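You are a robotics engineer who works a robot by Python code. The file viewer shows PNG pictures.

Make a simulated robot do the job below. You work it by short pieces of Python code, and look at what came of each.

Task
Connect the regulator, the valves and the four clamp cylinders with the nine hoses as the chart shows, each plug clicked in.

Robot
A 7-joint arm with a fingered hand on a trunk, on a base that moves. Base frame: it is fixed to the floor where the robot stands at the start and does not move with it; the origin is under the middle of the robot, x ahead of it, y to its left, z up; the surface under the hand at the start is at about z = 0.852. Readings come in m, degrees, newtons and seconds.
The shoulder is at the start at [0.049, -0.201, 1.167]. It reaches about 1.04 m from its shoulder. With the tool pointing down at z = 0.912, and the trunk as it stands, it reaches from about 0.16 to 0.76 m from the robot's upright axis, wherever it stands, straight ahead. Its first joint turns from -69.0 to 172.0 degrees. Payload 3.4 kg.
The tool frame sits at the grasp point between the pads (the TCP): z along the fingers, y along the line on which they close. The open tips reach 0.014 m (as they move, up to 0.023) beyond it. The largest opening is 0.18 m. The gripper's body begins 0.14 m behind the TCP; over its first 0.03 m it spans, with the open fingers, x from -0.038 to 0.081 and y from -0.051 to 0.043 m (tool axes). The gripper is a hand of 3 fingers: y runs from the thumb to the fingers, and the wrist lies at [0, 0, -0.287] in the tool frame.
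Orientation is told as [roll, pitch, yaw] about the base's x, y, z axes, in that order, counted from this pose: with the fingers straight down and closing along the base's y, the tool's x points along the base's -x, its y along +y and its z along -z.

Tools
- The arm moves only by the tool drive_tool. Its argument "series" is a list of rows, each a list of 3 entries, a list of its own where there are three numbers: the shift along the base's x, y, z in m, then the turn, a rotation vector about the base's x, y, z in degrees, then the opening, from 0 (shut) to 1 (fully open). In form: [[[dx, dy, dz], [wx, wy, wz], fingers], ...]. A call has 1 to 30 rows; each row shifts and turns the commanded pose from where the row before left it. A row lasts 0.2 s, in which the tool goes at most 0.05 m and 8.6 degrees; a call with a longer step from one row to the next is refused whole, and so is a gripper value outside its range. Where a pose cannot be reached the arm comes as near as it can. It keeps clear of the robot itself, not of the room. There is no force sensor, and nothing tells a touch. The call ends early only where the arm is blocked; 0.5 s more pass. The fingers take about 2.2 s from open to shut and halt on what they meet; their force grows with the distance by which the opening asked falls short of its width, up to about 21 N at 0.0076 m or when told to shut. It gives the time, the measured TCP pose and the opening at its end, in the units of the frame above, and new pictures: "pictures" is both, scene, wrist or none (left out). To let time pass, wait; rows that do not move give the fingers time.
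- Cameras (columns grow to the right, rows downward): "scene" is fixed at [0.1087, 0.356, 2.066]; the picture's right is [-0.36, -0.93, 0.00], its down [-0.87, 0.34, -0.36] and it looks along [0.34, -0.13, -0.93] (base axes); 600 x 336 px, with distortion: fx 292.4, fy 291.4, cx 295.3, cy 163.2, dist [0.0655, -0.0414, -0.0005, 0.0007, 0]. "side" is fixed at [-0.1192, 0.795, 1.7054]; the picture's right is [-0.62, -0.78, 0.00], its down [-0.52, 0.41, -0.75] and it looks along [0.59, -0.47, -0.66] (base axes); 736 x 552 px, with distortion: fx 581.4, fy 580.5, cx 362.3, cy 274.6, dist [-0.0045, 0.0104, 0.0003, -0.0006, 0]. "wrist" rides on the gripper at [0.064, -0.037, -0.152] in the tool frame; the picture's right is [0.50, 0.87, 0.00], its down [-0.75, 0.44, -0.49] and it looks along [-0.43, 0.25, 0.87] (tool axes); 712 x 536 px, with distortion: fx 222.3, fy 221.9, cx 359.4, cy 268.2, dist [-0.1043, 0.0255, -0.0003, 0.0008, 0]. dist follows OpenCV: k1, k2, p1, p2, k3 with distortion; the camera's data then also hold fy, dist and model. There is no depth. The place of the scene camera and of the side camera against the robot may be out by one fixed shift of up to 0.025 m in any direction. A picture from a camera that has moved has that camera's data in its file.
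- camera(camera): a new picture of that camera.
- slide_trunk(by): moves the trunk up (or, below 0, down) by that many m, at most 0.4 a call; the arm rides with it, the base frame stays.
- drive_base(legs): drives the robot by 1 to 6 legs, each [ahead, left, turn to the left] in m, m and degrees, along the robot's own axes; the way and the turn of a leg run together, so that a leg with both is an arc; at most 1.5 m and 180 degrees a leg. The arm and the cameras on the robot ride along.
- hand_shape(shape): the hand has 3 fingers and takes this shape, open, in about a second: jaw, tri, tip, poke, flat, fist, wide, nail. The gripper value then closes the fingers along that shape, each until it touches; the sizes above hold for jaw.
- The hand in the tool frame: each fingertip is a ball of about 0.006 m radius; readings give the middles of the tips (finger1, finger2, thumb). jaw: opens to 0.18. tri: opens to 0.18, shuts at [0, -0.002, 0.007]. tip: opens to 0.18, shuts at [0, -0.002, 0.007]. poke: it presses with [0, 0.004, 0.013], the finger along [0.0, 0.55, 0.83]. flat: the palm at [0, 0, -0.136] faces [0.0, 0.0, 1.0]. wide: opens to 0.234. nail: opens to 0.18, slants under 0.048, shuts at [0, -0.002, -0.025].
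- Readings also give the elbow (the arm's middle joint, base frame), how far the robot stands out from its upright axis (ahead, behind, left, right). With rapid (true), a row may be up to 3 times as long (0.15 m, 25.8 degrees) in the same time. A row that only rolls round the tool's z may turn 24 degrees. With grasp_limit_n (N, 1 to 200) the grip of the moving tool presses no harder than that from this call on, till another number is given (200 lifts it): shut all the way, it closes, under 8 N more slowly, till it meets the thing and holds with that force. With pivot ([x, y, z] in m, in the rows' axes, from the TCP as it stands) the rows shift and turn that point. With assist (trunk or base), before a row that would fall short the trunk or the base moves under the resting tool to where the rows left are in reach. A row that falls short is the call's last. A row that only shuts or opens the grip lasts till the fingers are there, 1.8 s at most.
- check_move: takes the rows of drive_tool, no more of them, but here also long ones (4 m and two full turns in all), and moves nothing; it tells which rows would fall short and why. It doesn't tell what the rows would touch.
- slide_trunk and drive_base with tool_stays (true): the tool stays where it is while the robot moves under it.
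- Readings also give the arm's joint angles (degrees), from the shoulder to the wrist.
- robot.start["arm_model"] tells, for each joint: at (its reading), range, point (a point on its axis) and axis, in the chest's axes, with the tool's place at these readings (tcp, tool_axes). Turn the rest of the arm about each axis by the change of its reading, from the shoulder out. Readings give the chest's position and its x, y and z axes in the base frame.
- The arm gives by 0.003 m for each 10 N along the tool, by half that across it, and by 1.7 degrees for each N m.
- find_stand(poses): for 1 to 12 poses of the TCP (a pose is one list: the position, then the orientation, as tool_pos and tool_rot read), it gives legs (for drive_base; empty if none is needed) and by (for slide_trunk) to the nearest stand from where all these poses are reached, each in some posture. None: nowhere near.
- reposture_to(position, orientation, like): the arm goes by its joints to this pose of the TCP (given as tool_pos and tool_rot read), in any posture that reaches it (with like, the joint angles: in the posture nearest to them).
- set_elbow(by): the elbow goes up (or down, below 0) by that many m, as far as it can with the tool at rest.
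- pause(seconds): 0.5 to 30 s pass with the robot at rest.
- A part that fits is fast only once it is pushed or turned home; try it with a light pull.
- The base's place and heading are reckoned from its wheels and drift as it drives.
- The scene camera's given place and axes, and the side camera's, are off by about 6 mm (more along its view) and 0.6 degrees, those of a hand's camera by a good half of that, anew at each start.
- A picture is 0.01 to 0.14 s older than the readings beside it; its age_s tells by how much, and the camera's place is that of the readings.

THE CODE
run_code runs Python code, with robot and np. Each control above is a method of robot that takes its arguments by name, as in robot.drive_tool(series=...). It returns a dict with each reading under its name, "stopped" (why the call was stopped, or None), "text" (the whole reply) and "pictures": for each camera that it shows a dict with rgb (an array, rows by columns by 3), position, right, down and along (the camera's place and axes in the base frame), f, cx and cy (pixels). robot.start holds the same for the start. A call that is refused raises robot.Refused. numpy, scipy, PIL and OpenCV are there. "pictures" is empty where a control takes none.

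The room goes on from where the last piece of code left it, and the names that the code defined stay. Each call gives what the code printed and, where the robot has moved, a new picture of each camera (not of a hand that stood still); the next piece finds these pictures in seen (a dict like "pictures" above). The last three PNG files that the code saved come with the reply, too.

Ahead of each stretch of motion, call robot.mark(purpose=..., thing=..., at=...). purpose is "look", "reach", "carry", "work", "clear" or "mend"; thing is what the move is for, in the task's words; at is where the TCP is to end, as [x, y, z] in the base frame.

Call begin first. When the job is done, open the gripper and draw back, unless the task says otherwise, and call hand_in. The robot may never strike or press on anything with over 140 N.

Request:
begin()

```text
The code runs in /workdir/runs/start0.
t: 0.0
tool_pos: [0.4181, 0.0436, 1.1926]
tool_rot: [0.1, 0.0, -0.1]
gripper_width: 0.18
shape: jaw
fingertips: [[0.0838, 0.0485, 0.0072], [-0.0837, 0.0482, 0.0074], [-0.0005, -0.0954, 0.0065]]
joint angles: [119.4, 15.7, -72.9, 86.8, -66.5, 113.3, 169.5]
elbow: [0.3911, -0.2766, 1.3263]
trunk travel left (down, up): [-0.275, 0.267]
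robot x, y, heading: [-0.0015, 0.0013, 0.1]
stands out: [0.529, 0.256, 0.238, 0.356]
chest position: [0.0328, -0.003, 1.169]
chest axes: [[0.9951, 0.0002, -0.0993], [0.0, 1.0, 0.0024], [0.0993, -0.0024, 0.9951]]
at 0 s; pictures: scene, wrist, side
```

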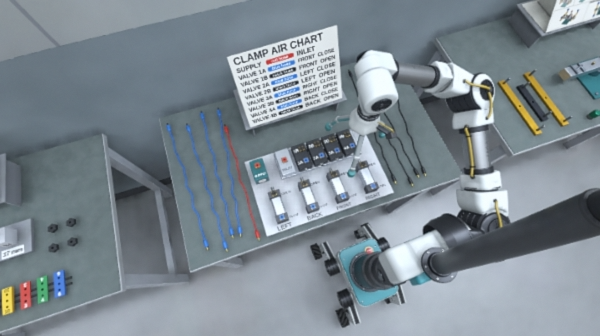

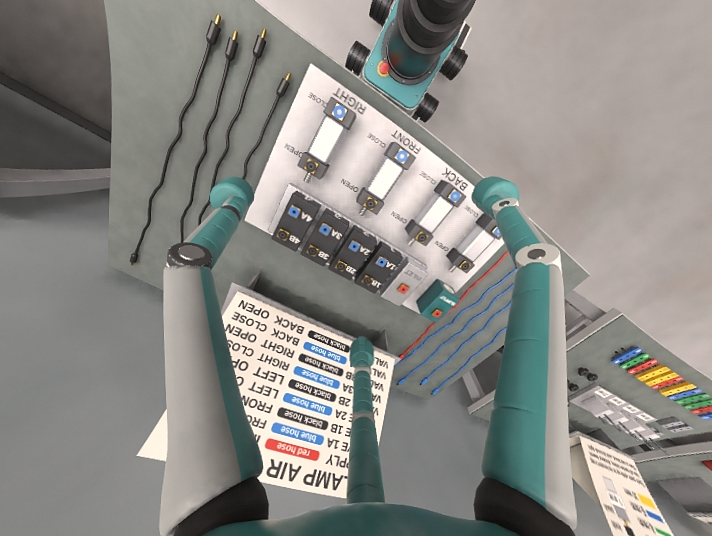

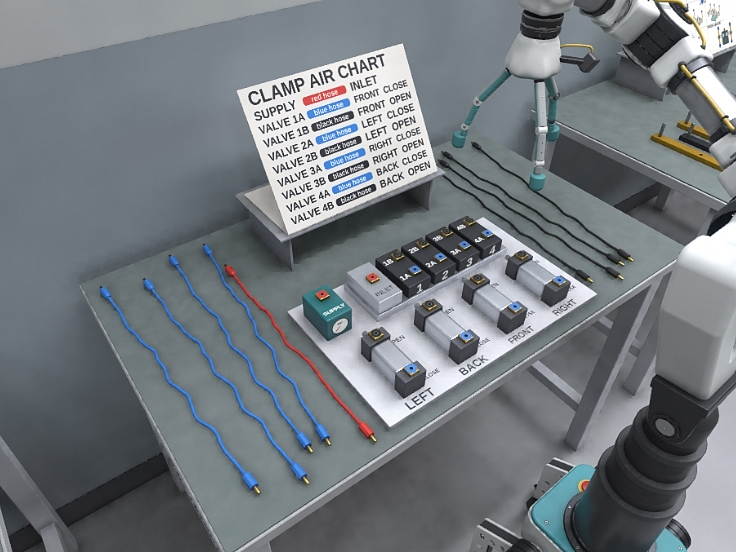

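```python
import cv2, json
from PIL import Image
print(robot.start.keys())
for k,v in robot.start.items():
    if k not in ('pictures',): print(k, v)
P=robot.start['pictures']
for n,p in P.items():
    print(n,{k:(v if k!='rgb' else v.shape) for k,v in p.items()})
def up(p,box,s,name):
    im=p['rgb'][box[1]:box[3],box[0]:box[2]]
    im=cv2.resize(im,None,fx=s,fy=s,interpolation=cv2.INTER_CUBIC)
    Image.fromarray(im).save(name)
up(P['side'],(280,200,640,450),4,'a.png')
up(P['wrist'],(230,50,530,350),4,'b.png')
up(P['scene'],(150,80,460,280),5,'c.png')
```

```text
dict_keys(['stopped', 'text', 't', 'tool_pos', 'tool_rot', 'gripper_width', 'shape', 'fingertips', 'joint angles', 'elbow', 'trunk travel left (down, up)', 'robot x, y, heading', 'stands out', 'chest position', 'chest axes', 'pictures', 'arm_model'])
stopped None
text t: 0.0
tool_pos: [0.4181, 0.0436, 1.1926]
tool_rot: [0.1, 0.0, -0.1]
gripper_width: 0.18
shape: jaw
fingertips: [[0.0838, 0.0485, 0.0072], [-0.0837, 0.0482, 0.0074], [-0.0005, -0.0954, 0.0065]]
joint angles: [119.4, 15.7, -72.9, 86.8, -66.5, 113.3, 169.5]
elbow: [0.3911, -0.2766, 1.3263]
trunk travel left (down, up): [-0.275, 0.267]
robot x, y, heading: [-0.0015, 0.0013, 0.1]
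stands out: [0.529, 0.256, 0.238, 0.356]
chest position: [0.0328, -0.003, 1.169]
chest axes: [[0.9951, 0.0002, -0.0993], [0.0, 1.0, 0.0024], [0.0993, -0.0024, 0.9951]]
t 0.0
tool_pos [0.4181, 0.0436, 1.1926]
tool_rot [0.1, 0.0, -0.1]
gripper_width 0.18
shape jaw
fingertips [[0.0838, 0.0485, 0.0072], [-0.0837, 0.0482, 0.0074], [-0.0005, -0.0954, 0.0065]]
joint angles [119.4, 15.7, -72.9, 86.8, -66.5, 113.3, 169.5]
elbow [0.3911, -0.2766, 1.3263]
trunk travel left (down, up) [-0.275, 0.267]
robot x, y, heading [-0.0015, 0.0013, 0.1]
stands out [0.529, 0.256, 0.238, 0.356]
chest position [0.0328, -0.003, 1.169]
chest axes [[0.9951, 0.0002, -0.0993], [0.0, 1.0, 0.0024], [0.0993, -0.0024, 0.9951]]
arm_model {'at': [119.37, 15.73, -72.9, 86.84, -66.53, 113.29, 169.51], 'range': [[-66.0, 170.0], [-23.0, 147.0], [-147.0, 147.0], [2.0, 144.0], [-164.0, 164.0], [-115.0, 115.0], [-172.0, 172.0]], 'point': [[0.0158, -0.1233, 0.0006], [0.0158, -0.1982, 0.0008], [0.1124, -0.2294, 0.0557], [0.3405, -0.2726, 0.196], [0.3815, -0.18, 0.2569], [0.3472, 0.0505, 0.3485], [0.3528, 0.0503, 0.2938]], 'axis': [[-0.0002, -1.0, 0.0024], [0.4935, -0.0022, -0.8698], [0.8371, -0.2701, 0.4756], [-0.541, -0.281, 0.7926], [0.1264, 0.9046, 0.407], [-0.9781, 0.182, -0.1007], [0.1018, -0.0037, -0.9948]], 'slides': [False, False, False, False, False, False, False], 'tcp': [0.3764, 0.0495, 0.0628], 'tool_axes': [[-0.9948, 0.0, -0.1018], [0.0003, 1.0, -0.0037], [0.1018, -0.0037, -0.9948]]}
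scene {'position': array([0.1087, 0.356 , 2.066 ]), 'right': array([-0.3607, -0.9327,  0.    ]), 'down': array([-0.8688,  0.336 , -0.3638]), 'along': array([ 0.3393, -0.1312, -0.9315]), 'f': 292.4, 'cx': 295.3, 'cy': 163.2, 'fy': 291.4, 'dist': array([ 0.0655, -0.0414, -0.0005,  0.0007,  0.    ]), 'model': 'radial', 'age_s': 0.1, 'rgb': (336, 600, 3)}
wrist {'position': array([0.3549, 0.0066, 1.3445]), 'right': array([-0.5003,  0.8658,  0.0014]), 'down': array([0.7543, 0.435 , 0.4917]), 'along': array([ 0.4251,  0.247 , -0.8707]), 'f': 222.3, 'cx': 359.4, 'cy': 268.2, 'fy': 221.9, 'dist': array([-0.1043,  0.0255, -0.0003,  0.0008,  0.    ]), 'model': 'radial', 'age_s': 0.03, 'rgb': (536, 712, 3)}
side {'position': array([-0.1192,  0.795 ,  1.7054]), 'right': array([-0.6233, -0.782 ,  0.    ]), 'down': array([-0.5168,  0.4119, -0.7505]), 'along': array([ 0.5869, -0.4678, -0.6609]), 'f': 581.4, 'cx': 362.3, 'cy': 274.6, 'fy': 580.5, 'dist': array([-0.0045,  0.0104,  0.0003, -0.0006,  0.    ]), 'model': 'radial', 'age_s': 0.049, 'rgb': (552, 736, 3)}
at 0 s; pictures: a.png, b.png, c.png
```

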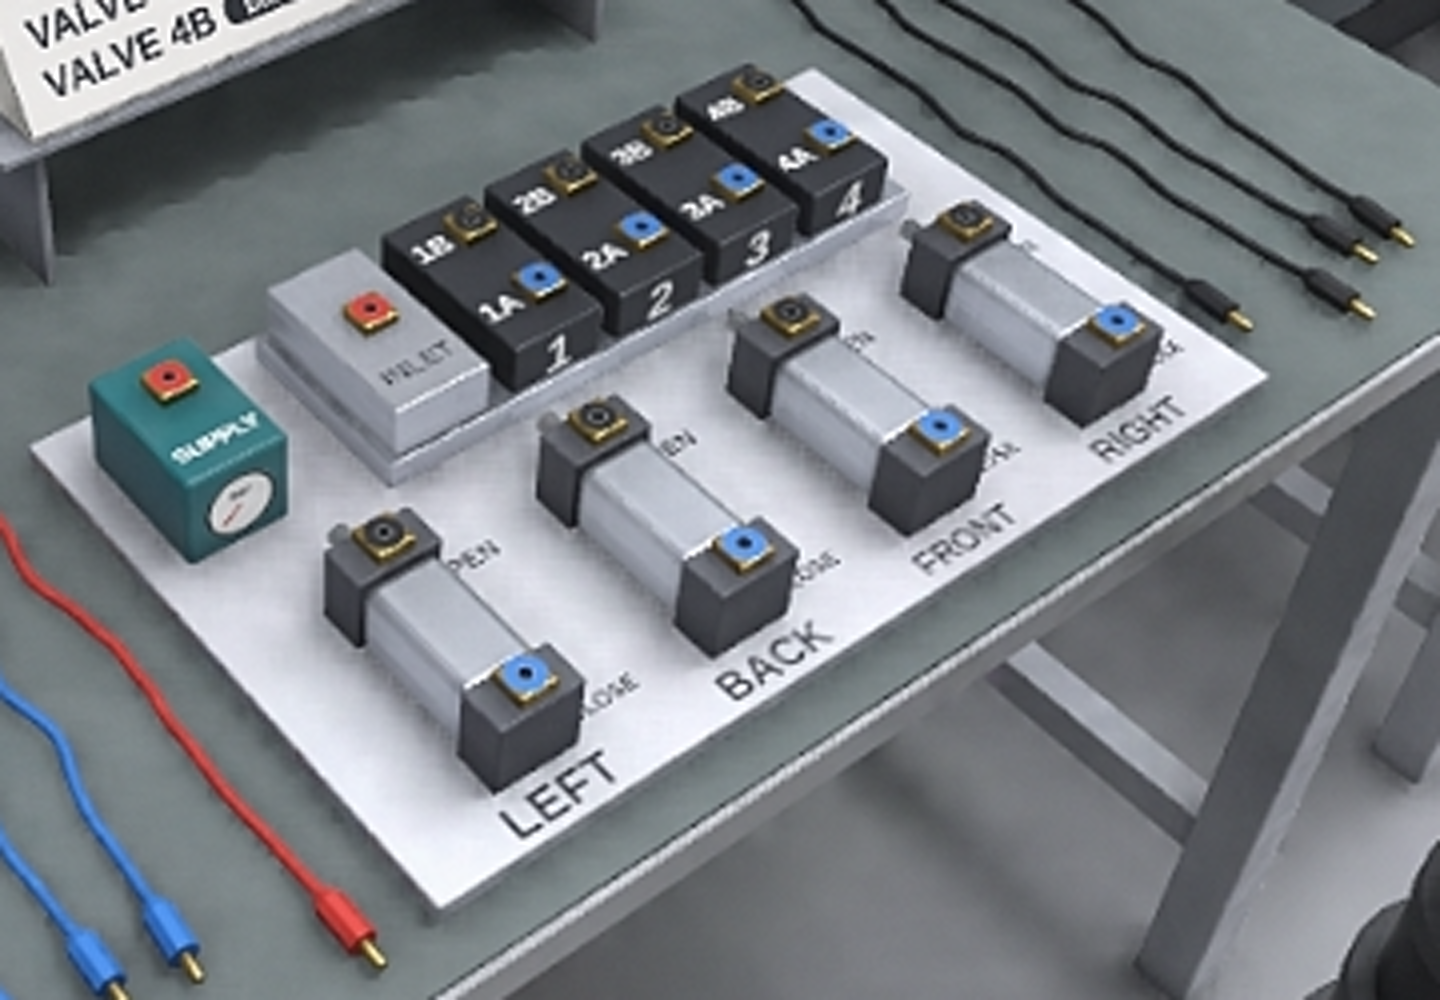

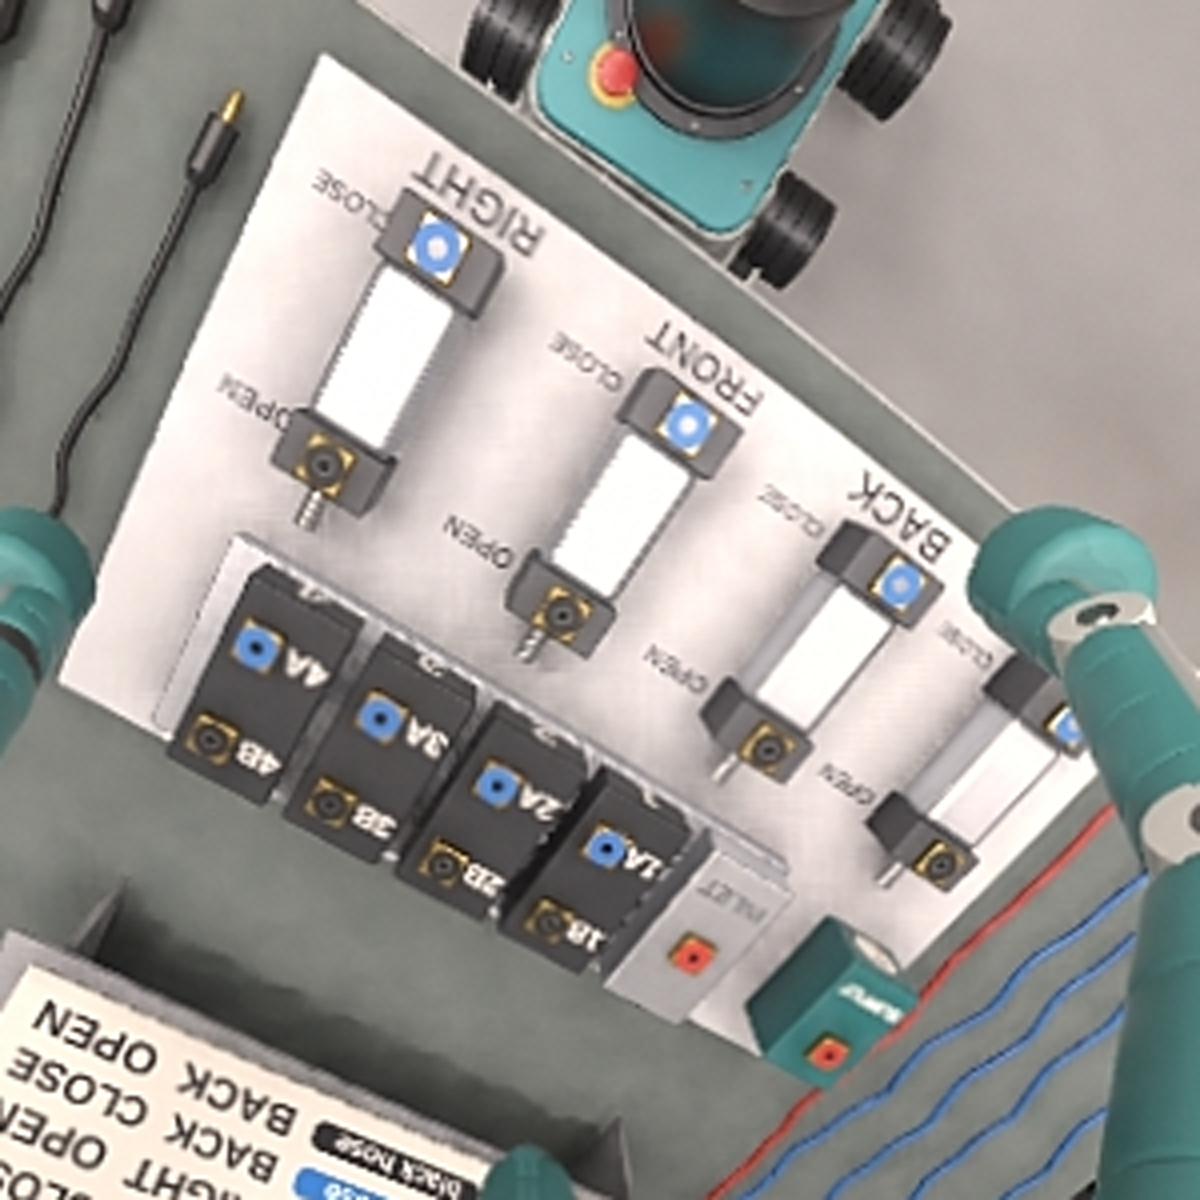

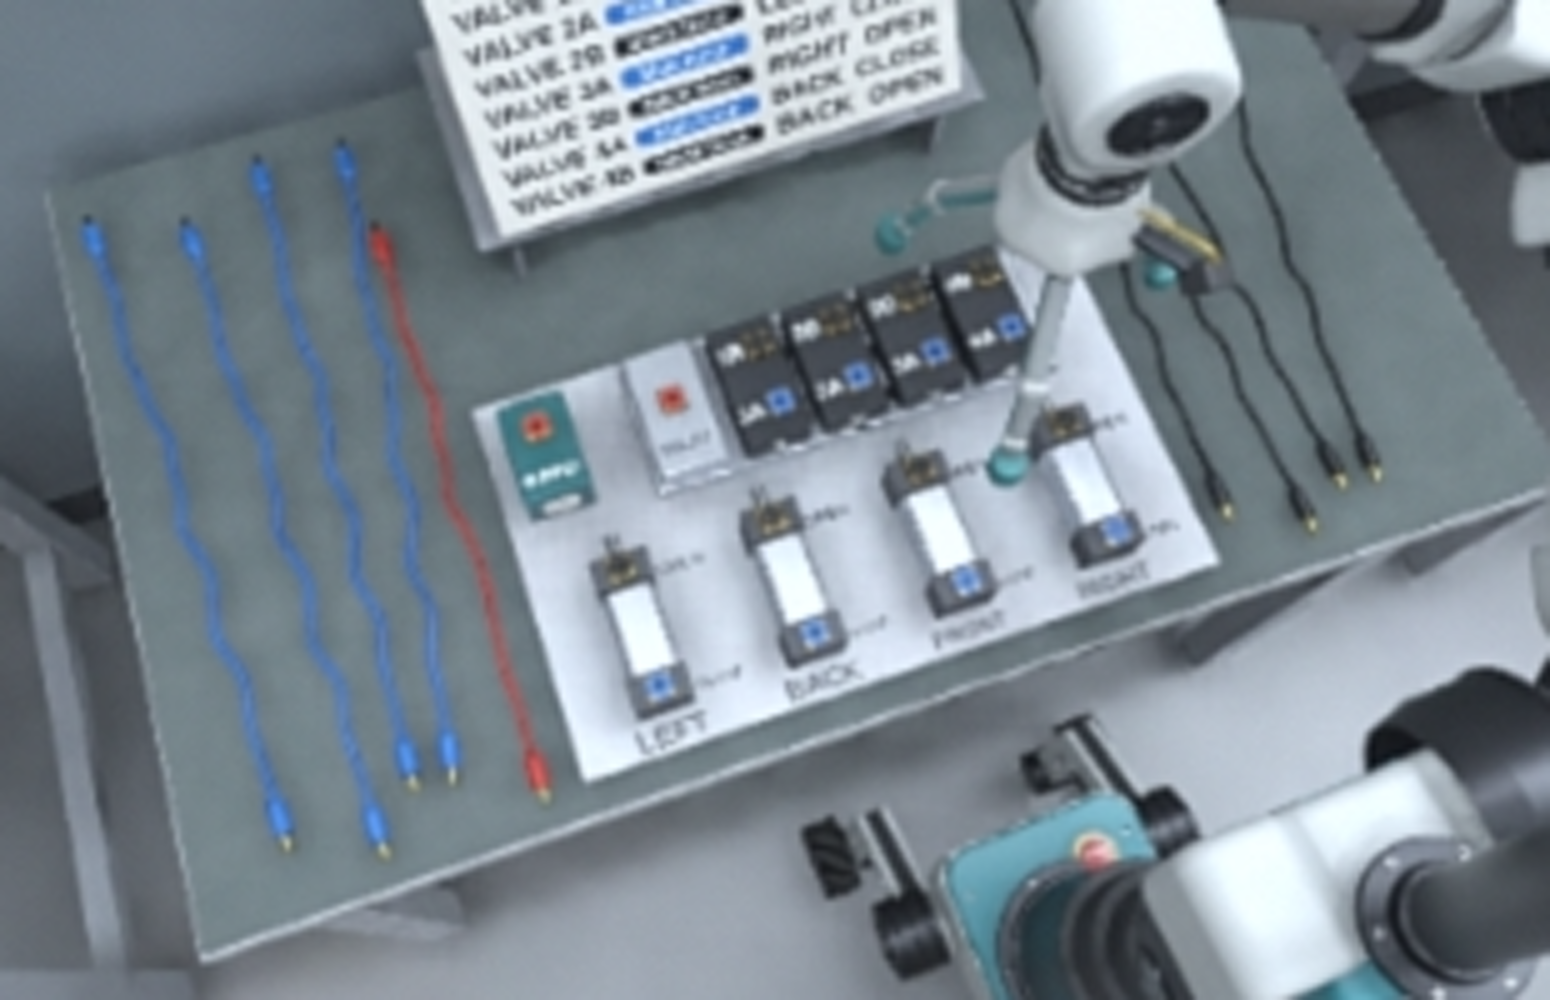

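```python
up(P['side'],(225,35,455,245),5,'a.png')
up(P['side'],(80,230,400,510),4,'b.png')
up(P['side'],(420,130,650,300),6,'c.png')
```

```text
at 0 s; pictures: a.png, b.png, c.png
```

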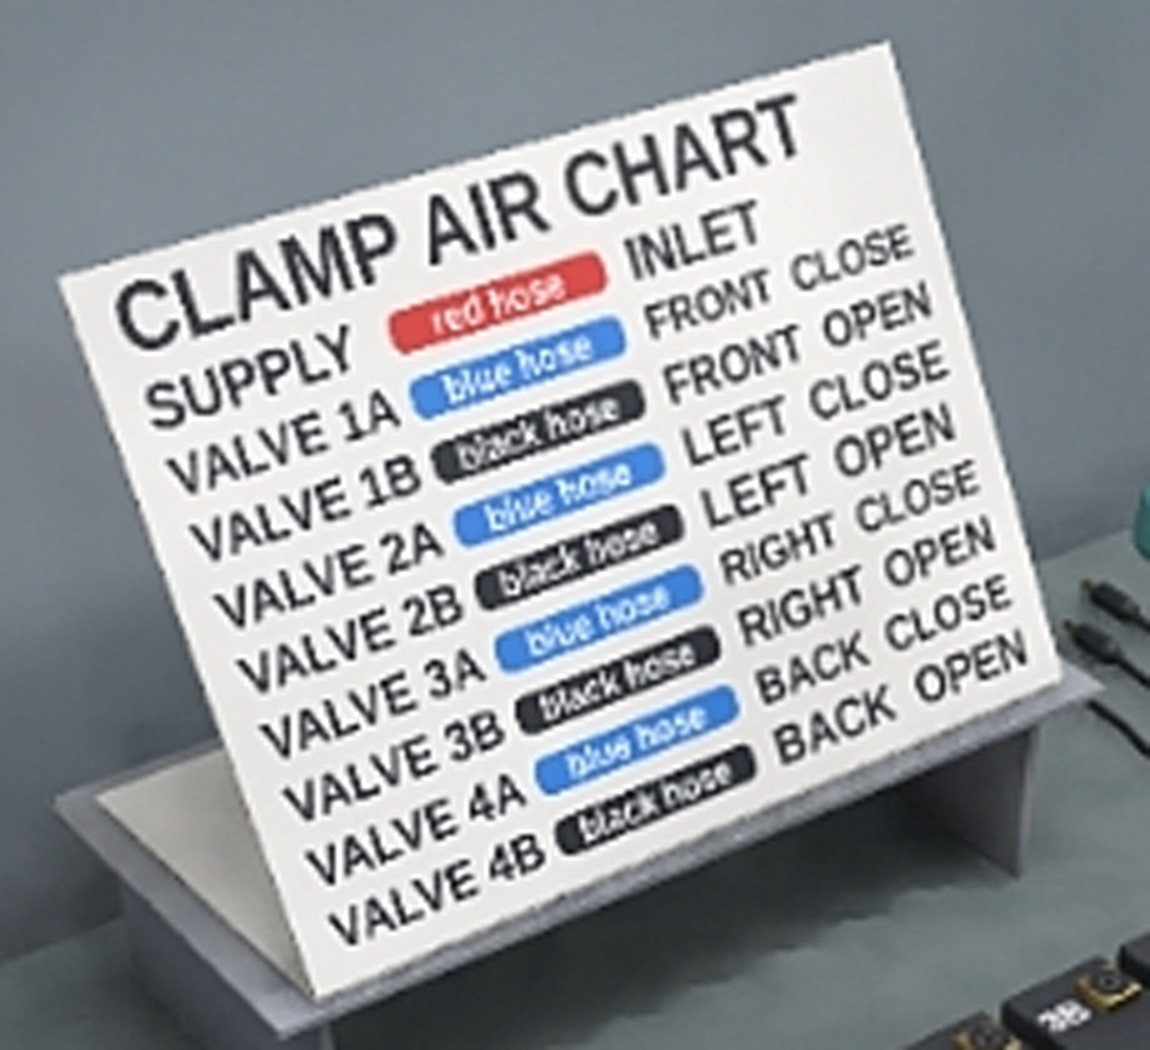

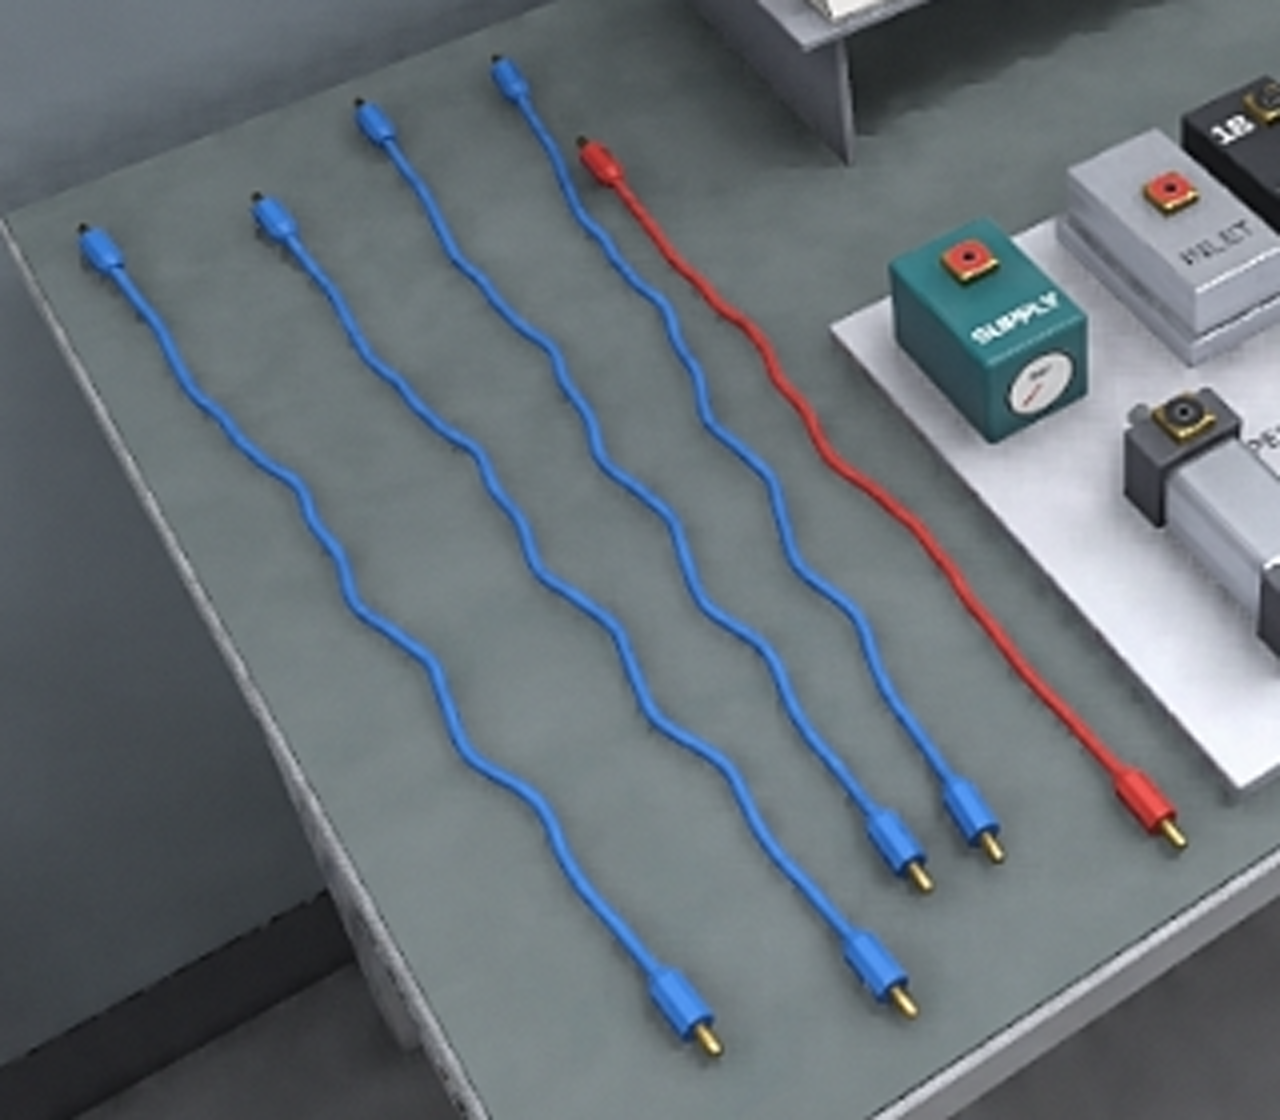

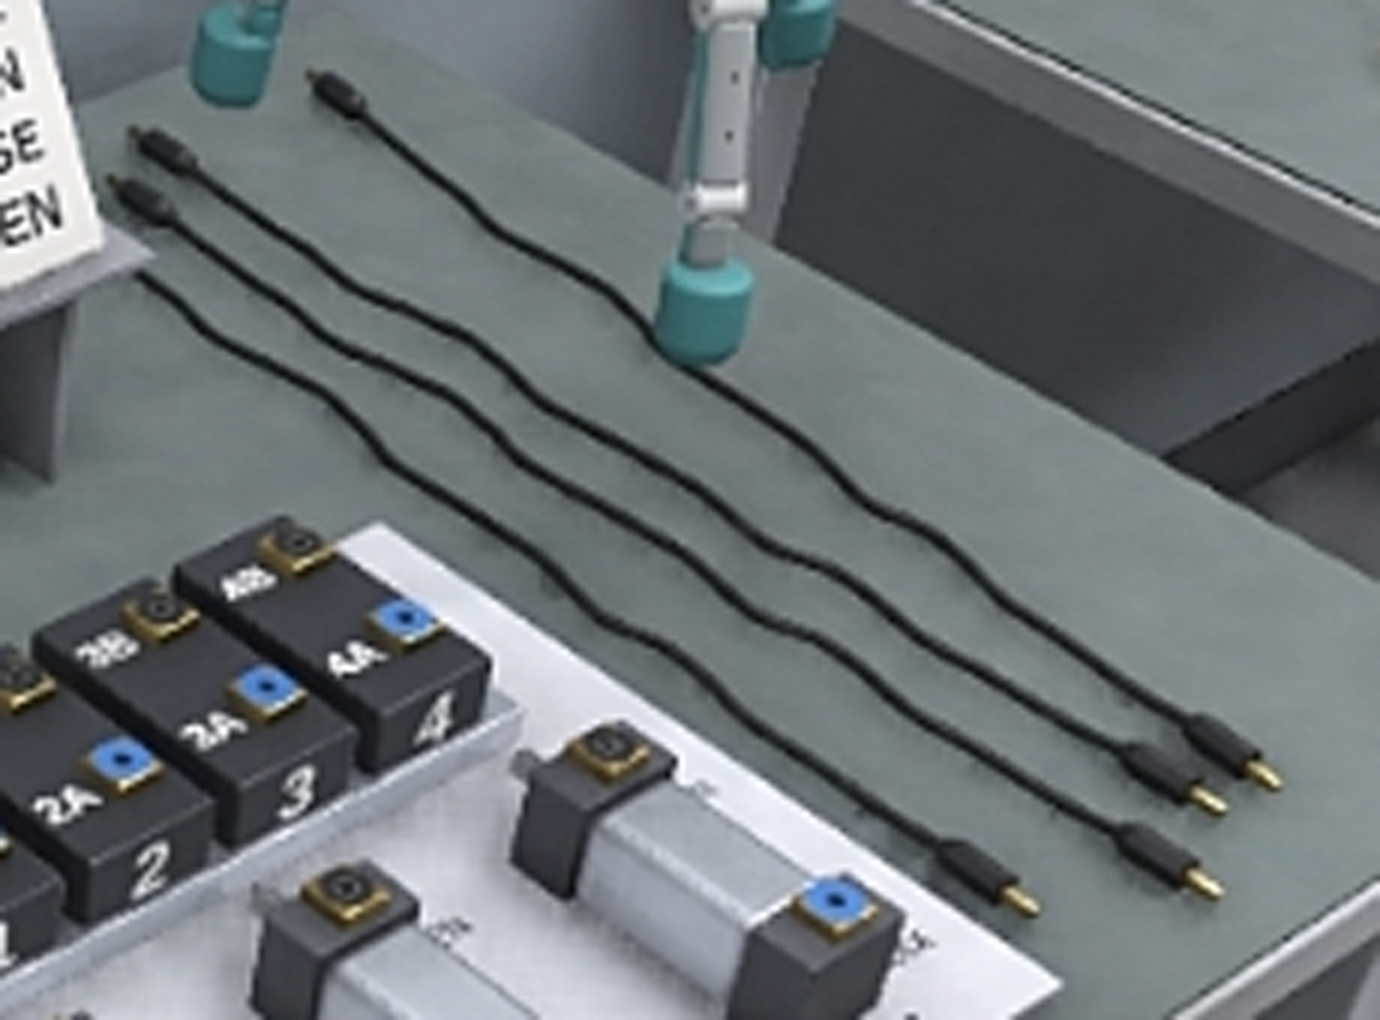

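```python
from scipy.spatial.transform import Rotation as Rot
from scipy.optimize import least_squares
np.set_printoptions(precision=4,suppress=True,linewidth=150)
def camK(p): return np.array([[p['f'],0,p['cx']],[0,p['fy'],p['cy']],[0,0,1.]])
def camR(p):
    M=np.array([p['right'],p['down'],p['along']],float)
    u,s,vt=np.linalg.svd(M); return u@vt
def proj(p,X):
    X=np.atleast_2d(np.array(X,float))
    c=(X-p['position'])@camR(p).T
    x=c[:,0]/c[:,2]; y=c[:,1]/c[:,2]
    k1,k2,p1,p2,k3=p['dist']; r2=x*x+y*y
    d=1+k1*r2+k2*r2*r2+k3*r2**3
    xd=x*d+2*p1*x*y+p2*(r2+2*x*x); yd=y*d+p1*(r2+2*y*y)+2*p2*x*y
    return np.stack([p['f']*xd+p['cx'],p['fy']*yd+p['cy']],1)
def ray(p,uv):
    uv=np.atleast_2d(np.array(uv,float))
    n=cv2.undistortPointsIter(uv.reshape(-1,1,2),camK(p),np.array(p['dist']),None,None,(3,100,1e-10)).reshape(-1,2)
    d=np.c_[n,np.ones(len(n))]@camR(p)
    return d/np.linalg.norm(d,axis=1,keepdims=True)
def onz(p,uv,z):
    d=ray(p,uv); t=(z-p['position'][2])/d[:,2]
    return p['position']+d*t[:,None]
def tri(obs):
    A=np.zeros((3,3));b=np.zeros(3)
    for p,uv in obs:
        d=ray(p,uv)[0]; M=np.eye(3)-np.outer(d,d); A+=M; b+=M@p['position']
    X=np.linalg.solve(A,b)
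    return X,[ (proj(p,X)[0]-np.array(uv)).round(1) for p,uv in obs]
def z2(u,v,x0,y0,s): return ((u+.5)/s-.5+x0,(v+.5)/s-.5+y0)
side={'SUP':(168,377),'INL':(370,309),'1B':(470,217),'2B':(570,169),'3B':(667,124),'4B':(759,81),'1A':(540,277),'2A':(641,226),'3A':(738,178),'4A':(830,131),
'LO':(384,531),'BO':(597,415),'FO':(788,311),'RO':(963,217),'LC':(526,673),'BC':(744,543),'FC':(939,426),'RC':(1117,320)}
wr={'SUP':(829,1054),'INL':(693,958),'1B':(549,923),'2B':(443,865),'3B':(329,804),'4B':(210,739),'1A':(606,848),'2A':(497,786),'3A':(380,719),'4A':(256,648),
'LO':(940,862),'BO':(769,749),'FO':(562,615),'RO':(324,465),'BC':(900,584),'FC':(688,425),'RC':(438,247)}
sc={'SUP':(537,425),'INL':(672,399),'1A':(780,401),'2A':(858,376),'3A':(935,352),'4A':(1011,328),'LO':(620,566),'BO':(771,515),'FO':(919,467),'RO':(1063,420),'LC':(658,685),'BC':(814,632),'FC':(966,580),'RC':(1115,530)}
side={k:z2(*v,280,200,4) for k,v in side.items()}
wr={k:z2(*v,230,50,4) for k,v in wr.items()}
sc={k:z2(*v,150,80,5) for k,v in sc.items()}
for k in side:
    o=[(P['side'],side[k])]
    if k in wr:o.append((P['wrist'],wr[k]))
    if k in sc:o.append((P['scene'],sc[k]))
    print(k,*tri(o))
```

```text
SUP [0.5695 0.3472 0.9368] [array([-0.3, -0.4]), array([-0.3,  0.2]), array([0.1, 0.4])]
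INL [0.5537 0.235  0.9312] [array([-0.6, -1. ]), array([-0.3, -0.6]), array([-0.1,  0.4])]
1B [0.572  0.1518 0.9351] [array([-0.3, -0.3]), array([ 0.1, -0.4])]
2B [0.568  0.0846 0.9367] [array([-0.4, -0.3]), array([ 0.1, -0.5])]
3B [0.5635 0.0177 0.9387] [array([-0.7, -0.6]), array([ 0.2, -1. ])]
4B [ 0.5584 -0.0478  0.9414] [array([-1. , -0.7]), array([ 0.2, -1.4])]
1A [0.5182 0.1526 0.933 ] [array([-0.8, -1.3]), array([-0.6, -0.9]), array([-0.2,  0.6])]
2A [0.5149 0.0847 0.9347] [array([-0.8, -1.5]), array([-0.9, -1.3]), array([-0.5,  0.7])]
3A [0.5111 0.0172 0.9362] [array([-1.1, -1.7]), array([-1.4, -1.9]), array([-0.7,  0.8])]
4A [ 0.5075 -0.0499  0.9379] [array([-1.3, -1.6]), array([-2.1, -2.3]), array([-0.9,  0.9])]
LO [0.4364 0.3227 0.9235] [array([-0.7, -0.4]), array([ 0.2, -0.6]), array([ 0.1, -0. ])]
BO [0.4308 0.1955 0.927 ] [array([-1. , -1.3]), array([-0.3, -1.4]), array([-0.3,  0.3])]
FO [0.4252 0.0688 0.9286] [array([-1.1, -1.5]), array([-0.9, -2.3]), array([-0.7,  0.5])]
RO [ 0.4196 -0.0574  0.9289] [array([-1.6, -1.4]), array([-2.2, -3.5]), array([-1.1,  0.7])]
LC [0.3345 0.3269 0.9218] [array([-0.6, -0.2]), array([0.2, 0.2])]
BC [0.3308 0.1994 0.9238] [array([-1.7, -1.2]), array([ 0.2, -2.7]), array([-0.4, -0. ])]
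FC [0.3256 0.0722 0.9254] [array([-2. , -1.4]), array([-0.8, -4.1]), array([-0.9,  0.2])]
RC [ 0.32   -0.055   0.9259] [array([-2.6, -1.1]), array([-2.5, -5.8]), array([-1.3,  0.5])]
at 0 s; pictures: none, as the robot has not moved
```

```python
R0=np.diag([-1.,1,-1])
def toolR(rpy): return Rot.from_euler('xyz',rpy,degrees=True).as_matrix()@R0
def rpy_of(R): return Rot.from_matrix(R@R0.T).as_euler('xyz',degrees=True)
st=robot.start
Rt=toolR(st['tool_rot']); pt=np.array(st['tool_pos'])
tips=np.array(st['fingertips'])@Rt.T+pt
def crop(p,box,s,pts=None,circ=None):
    im=p['rgb'][max(box[1],0):box[3],max(box[0],0):box[2]]
    im=cv2.resize(im,None,fx=s,fy=s,interpolation=cv2.INTER_CUBIC).copy()
    if pts is not None:
        for X in np.atleast_2d(pts):
            u,v=proj(p,X)[0]
            c=(int(round((u+.5-max(box[0],0))*s-.5)),int(round((v+.5-max(box[1],0))*s-.5)))
            cv2.circle(im,c,2,(255,0,255),-1)
            if circ:
                cv2.circle(im,c,int(circ*p['f']/((X-p['position'])@p['along'])*s),(255,255,0),1)
    return im
def save(im,n): Image.fromarray(im).save(n)
save(crop(P['side'],(440,0,620,210),5,tips,.006),'a.png')
save(crop(P['wrist'],(140,150,600,536),3,tips,.006),'b.png')
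print(tips, Rt.T@(P['wrist']['position']-pt), camR(P['wrist'])@Rt)
```

```text
[[ 0.3344  0.0923  1.1855]
 [ 0.5019  0.0917  1.1853]
 [ 0.4184 -0.0518  1.1859]] [ 0.0631 -0.0368 -0.152 ] [[ 0.5018  0.865   0.0001]
 [-0.7535  0.4372 -0.4909]
 [-0.4247  0.2463  0.8712]]
at 0 s; pictures: a.png, b.png
```

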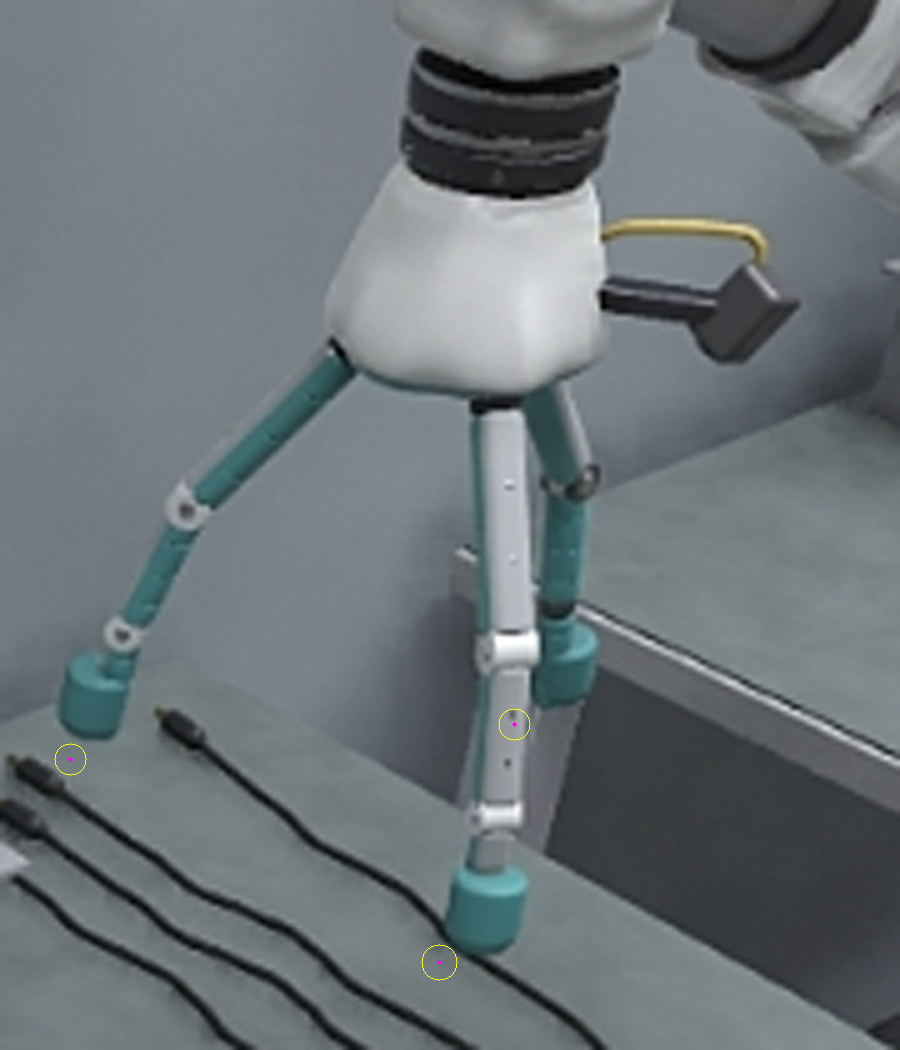

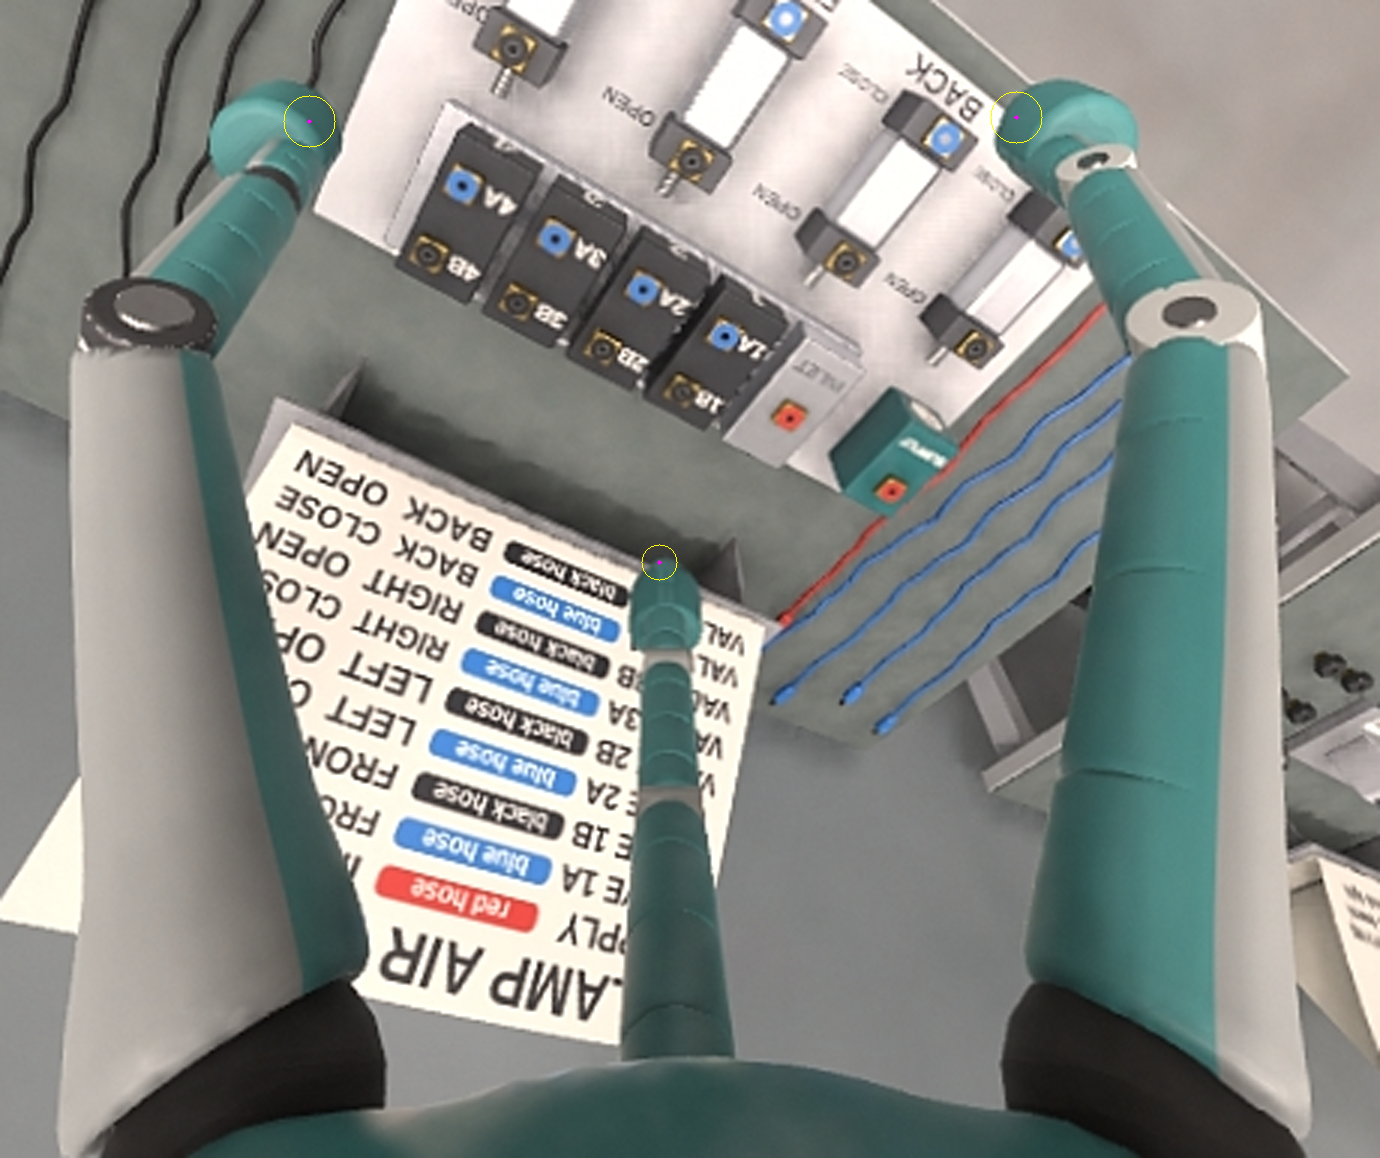

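```python
W=P['wrist']
a=crop(W,(195,165,275,245),8,tips); b=crop(W,(460,165,540,245),8,tips); c=crop(W,(320,320,400,400),8,tips)
save(np.hstack([a,b,c]),'a.png')
save(crop(W,(190,5,310,115),10),'b.png')
save(np.hstack([crop(P['side'],(235,420,340,505),8),crop(P['side'],(515,130,575,215),8)]),'c.png')
```

```text
at 0 s; pictures: a.png, b.png, c.png
```

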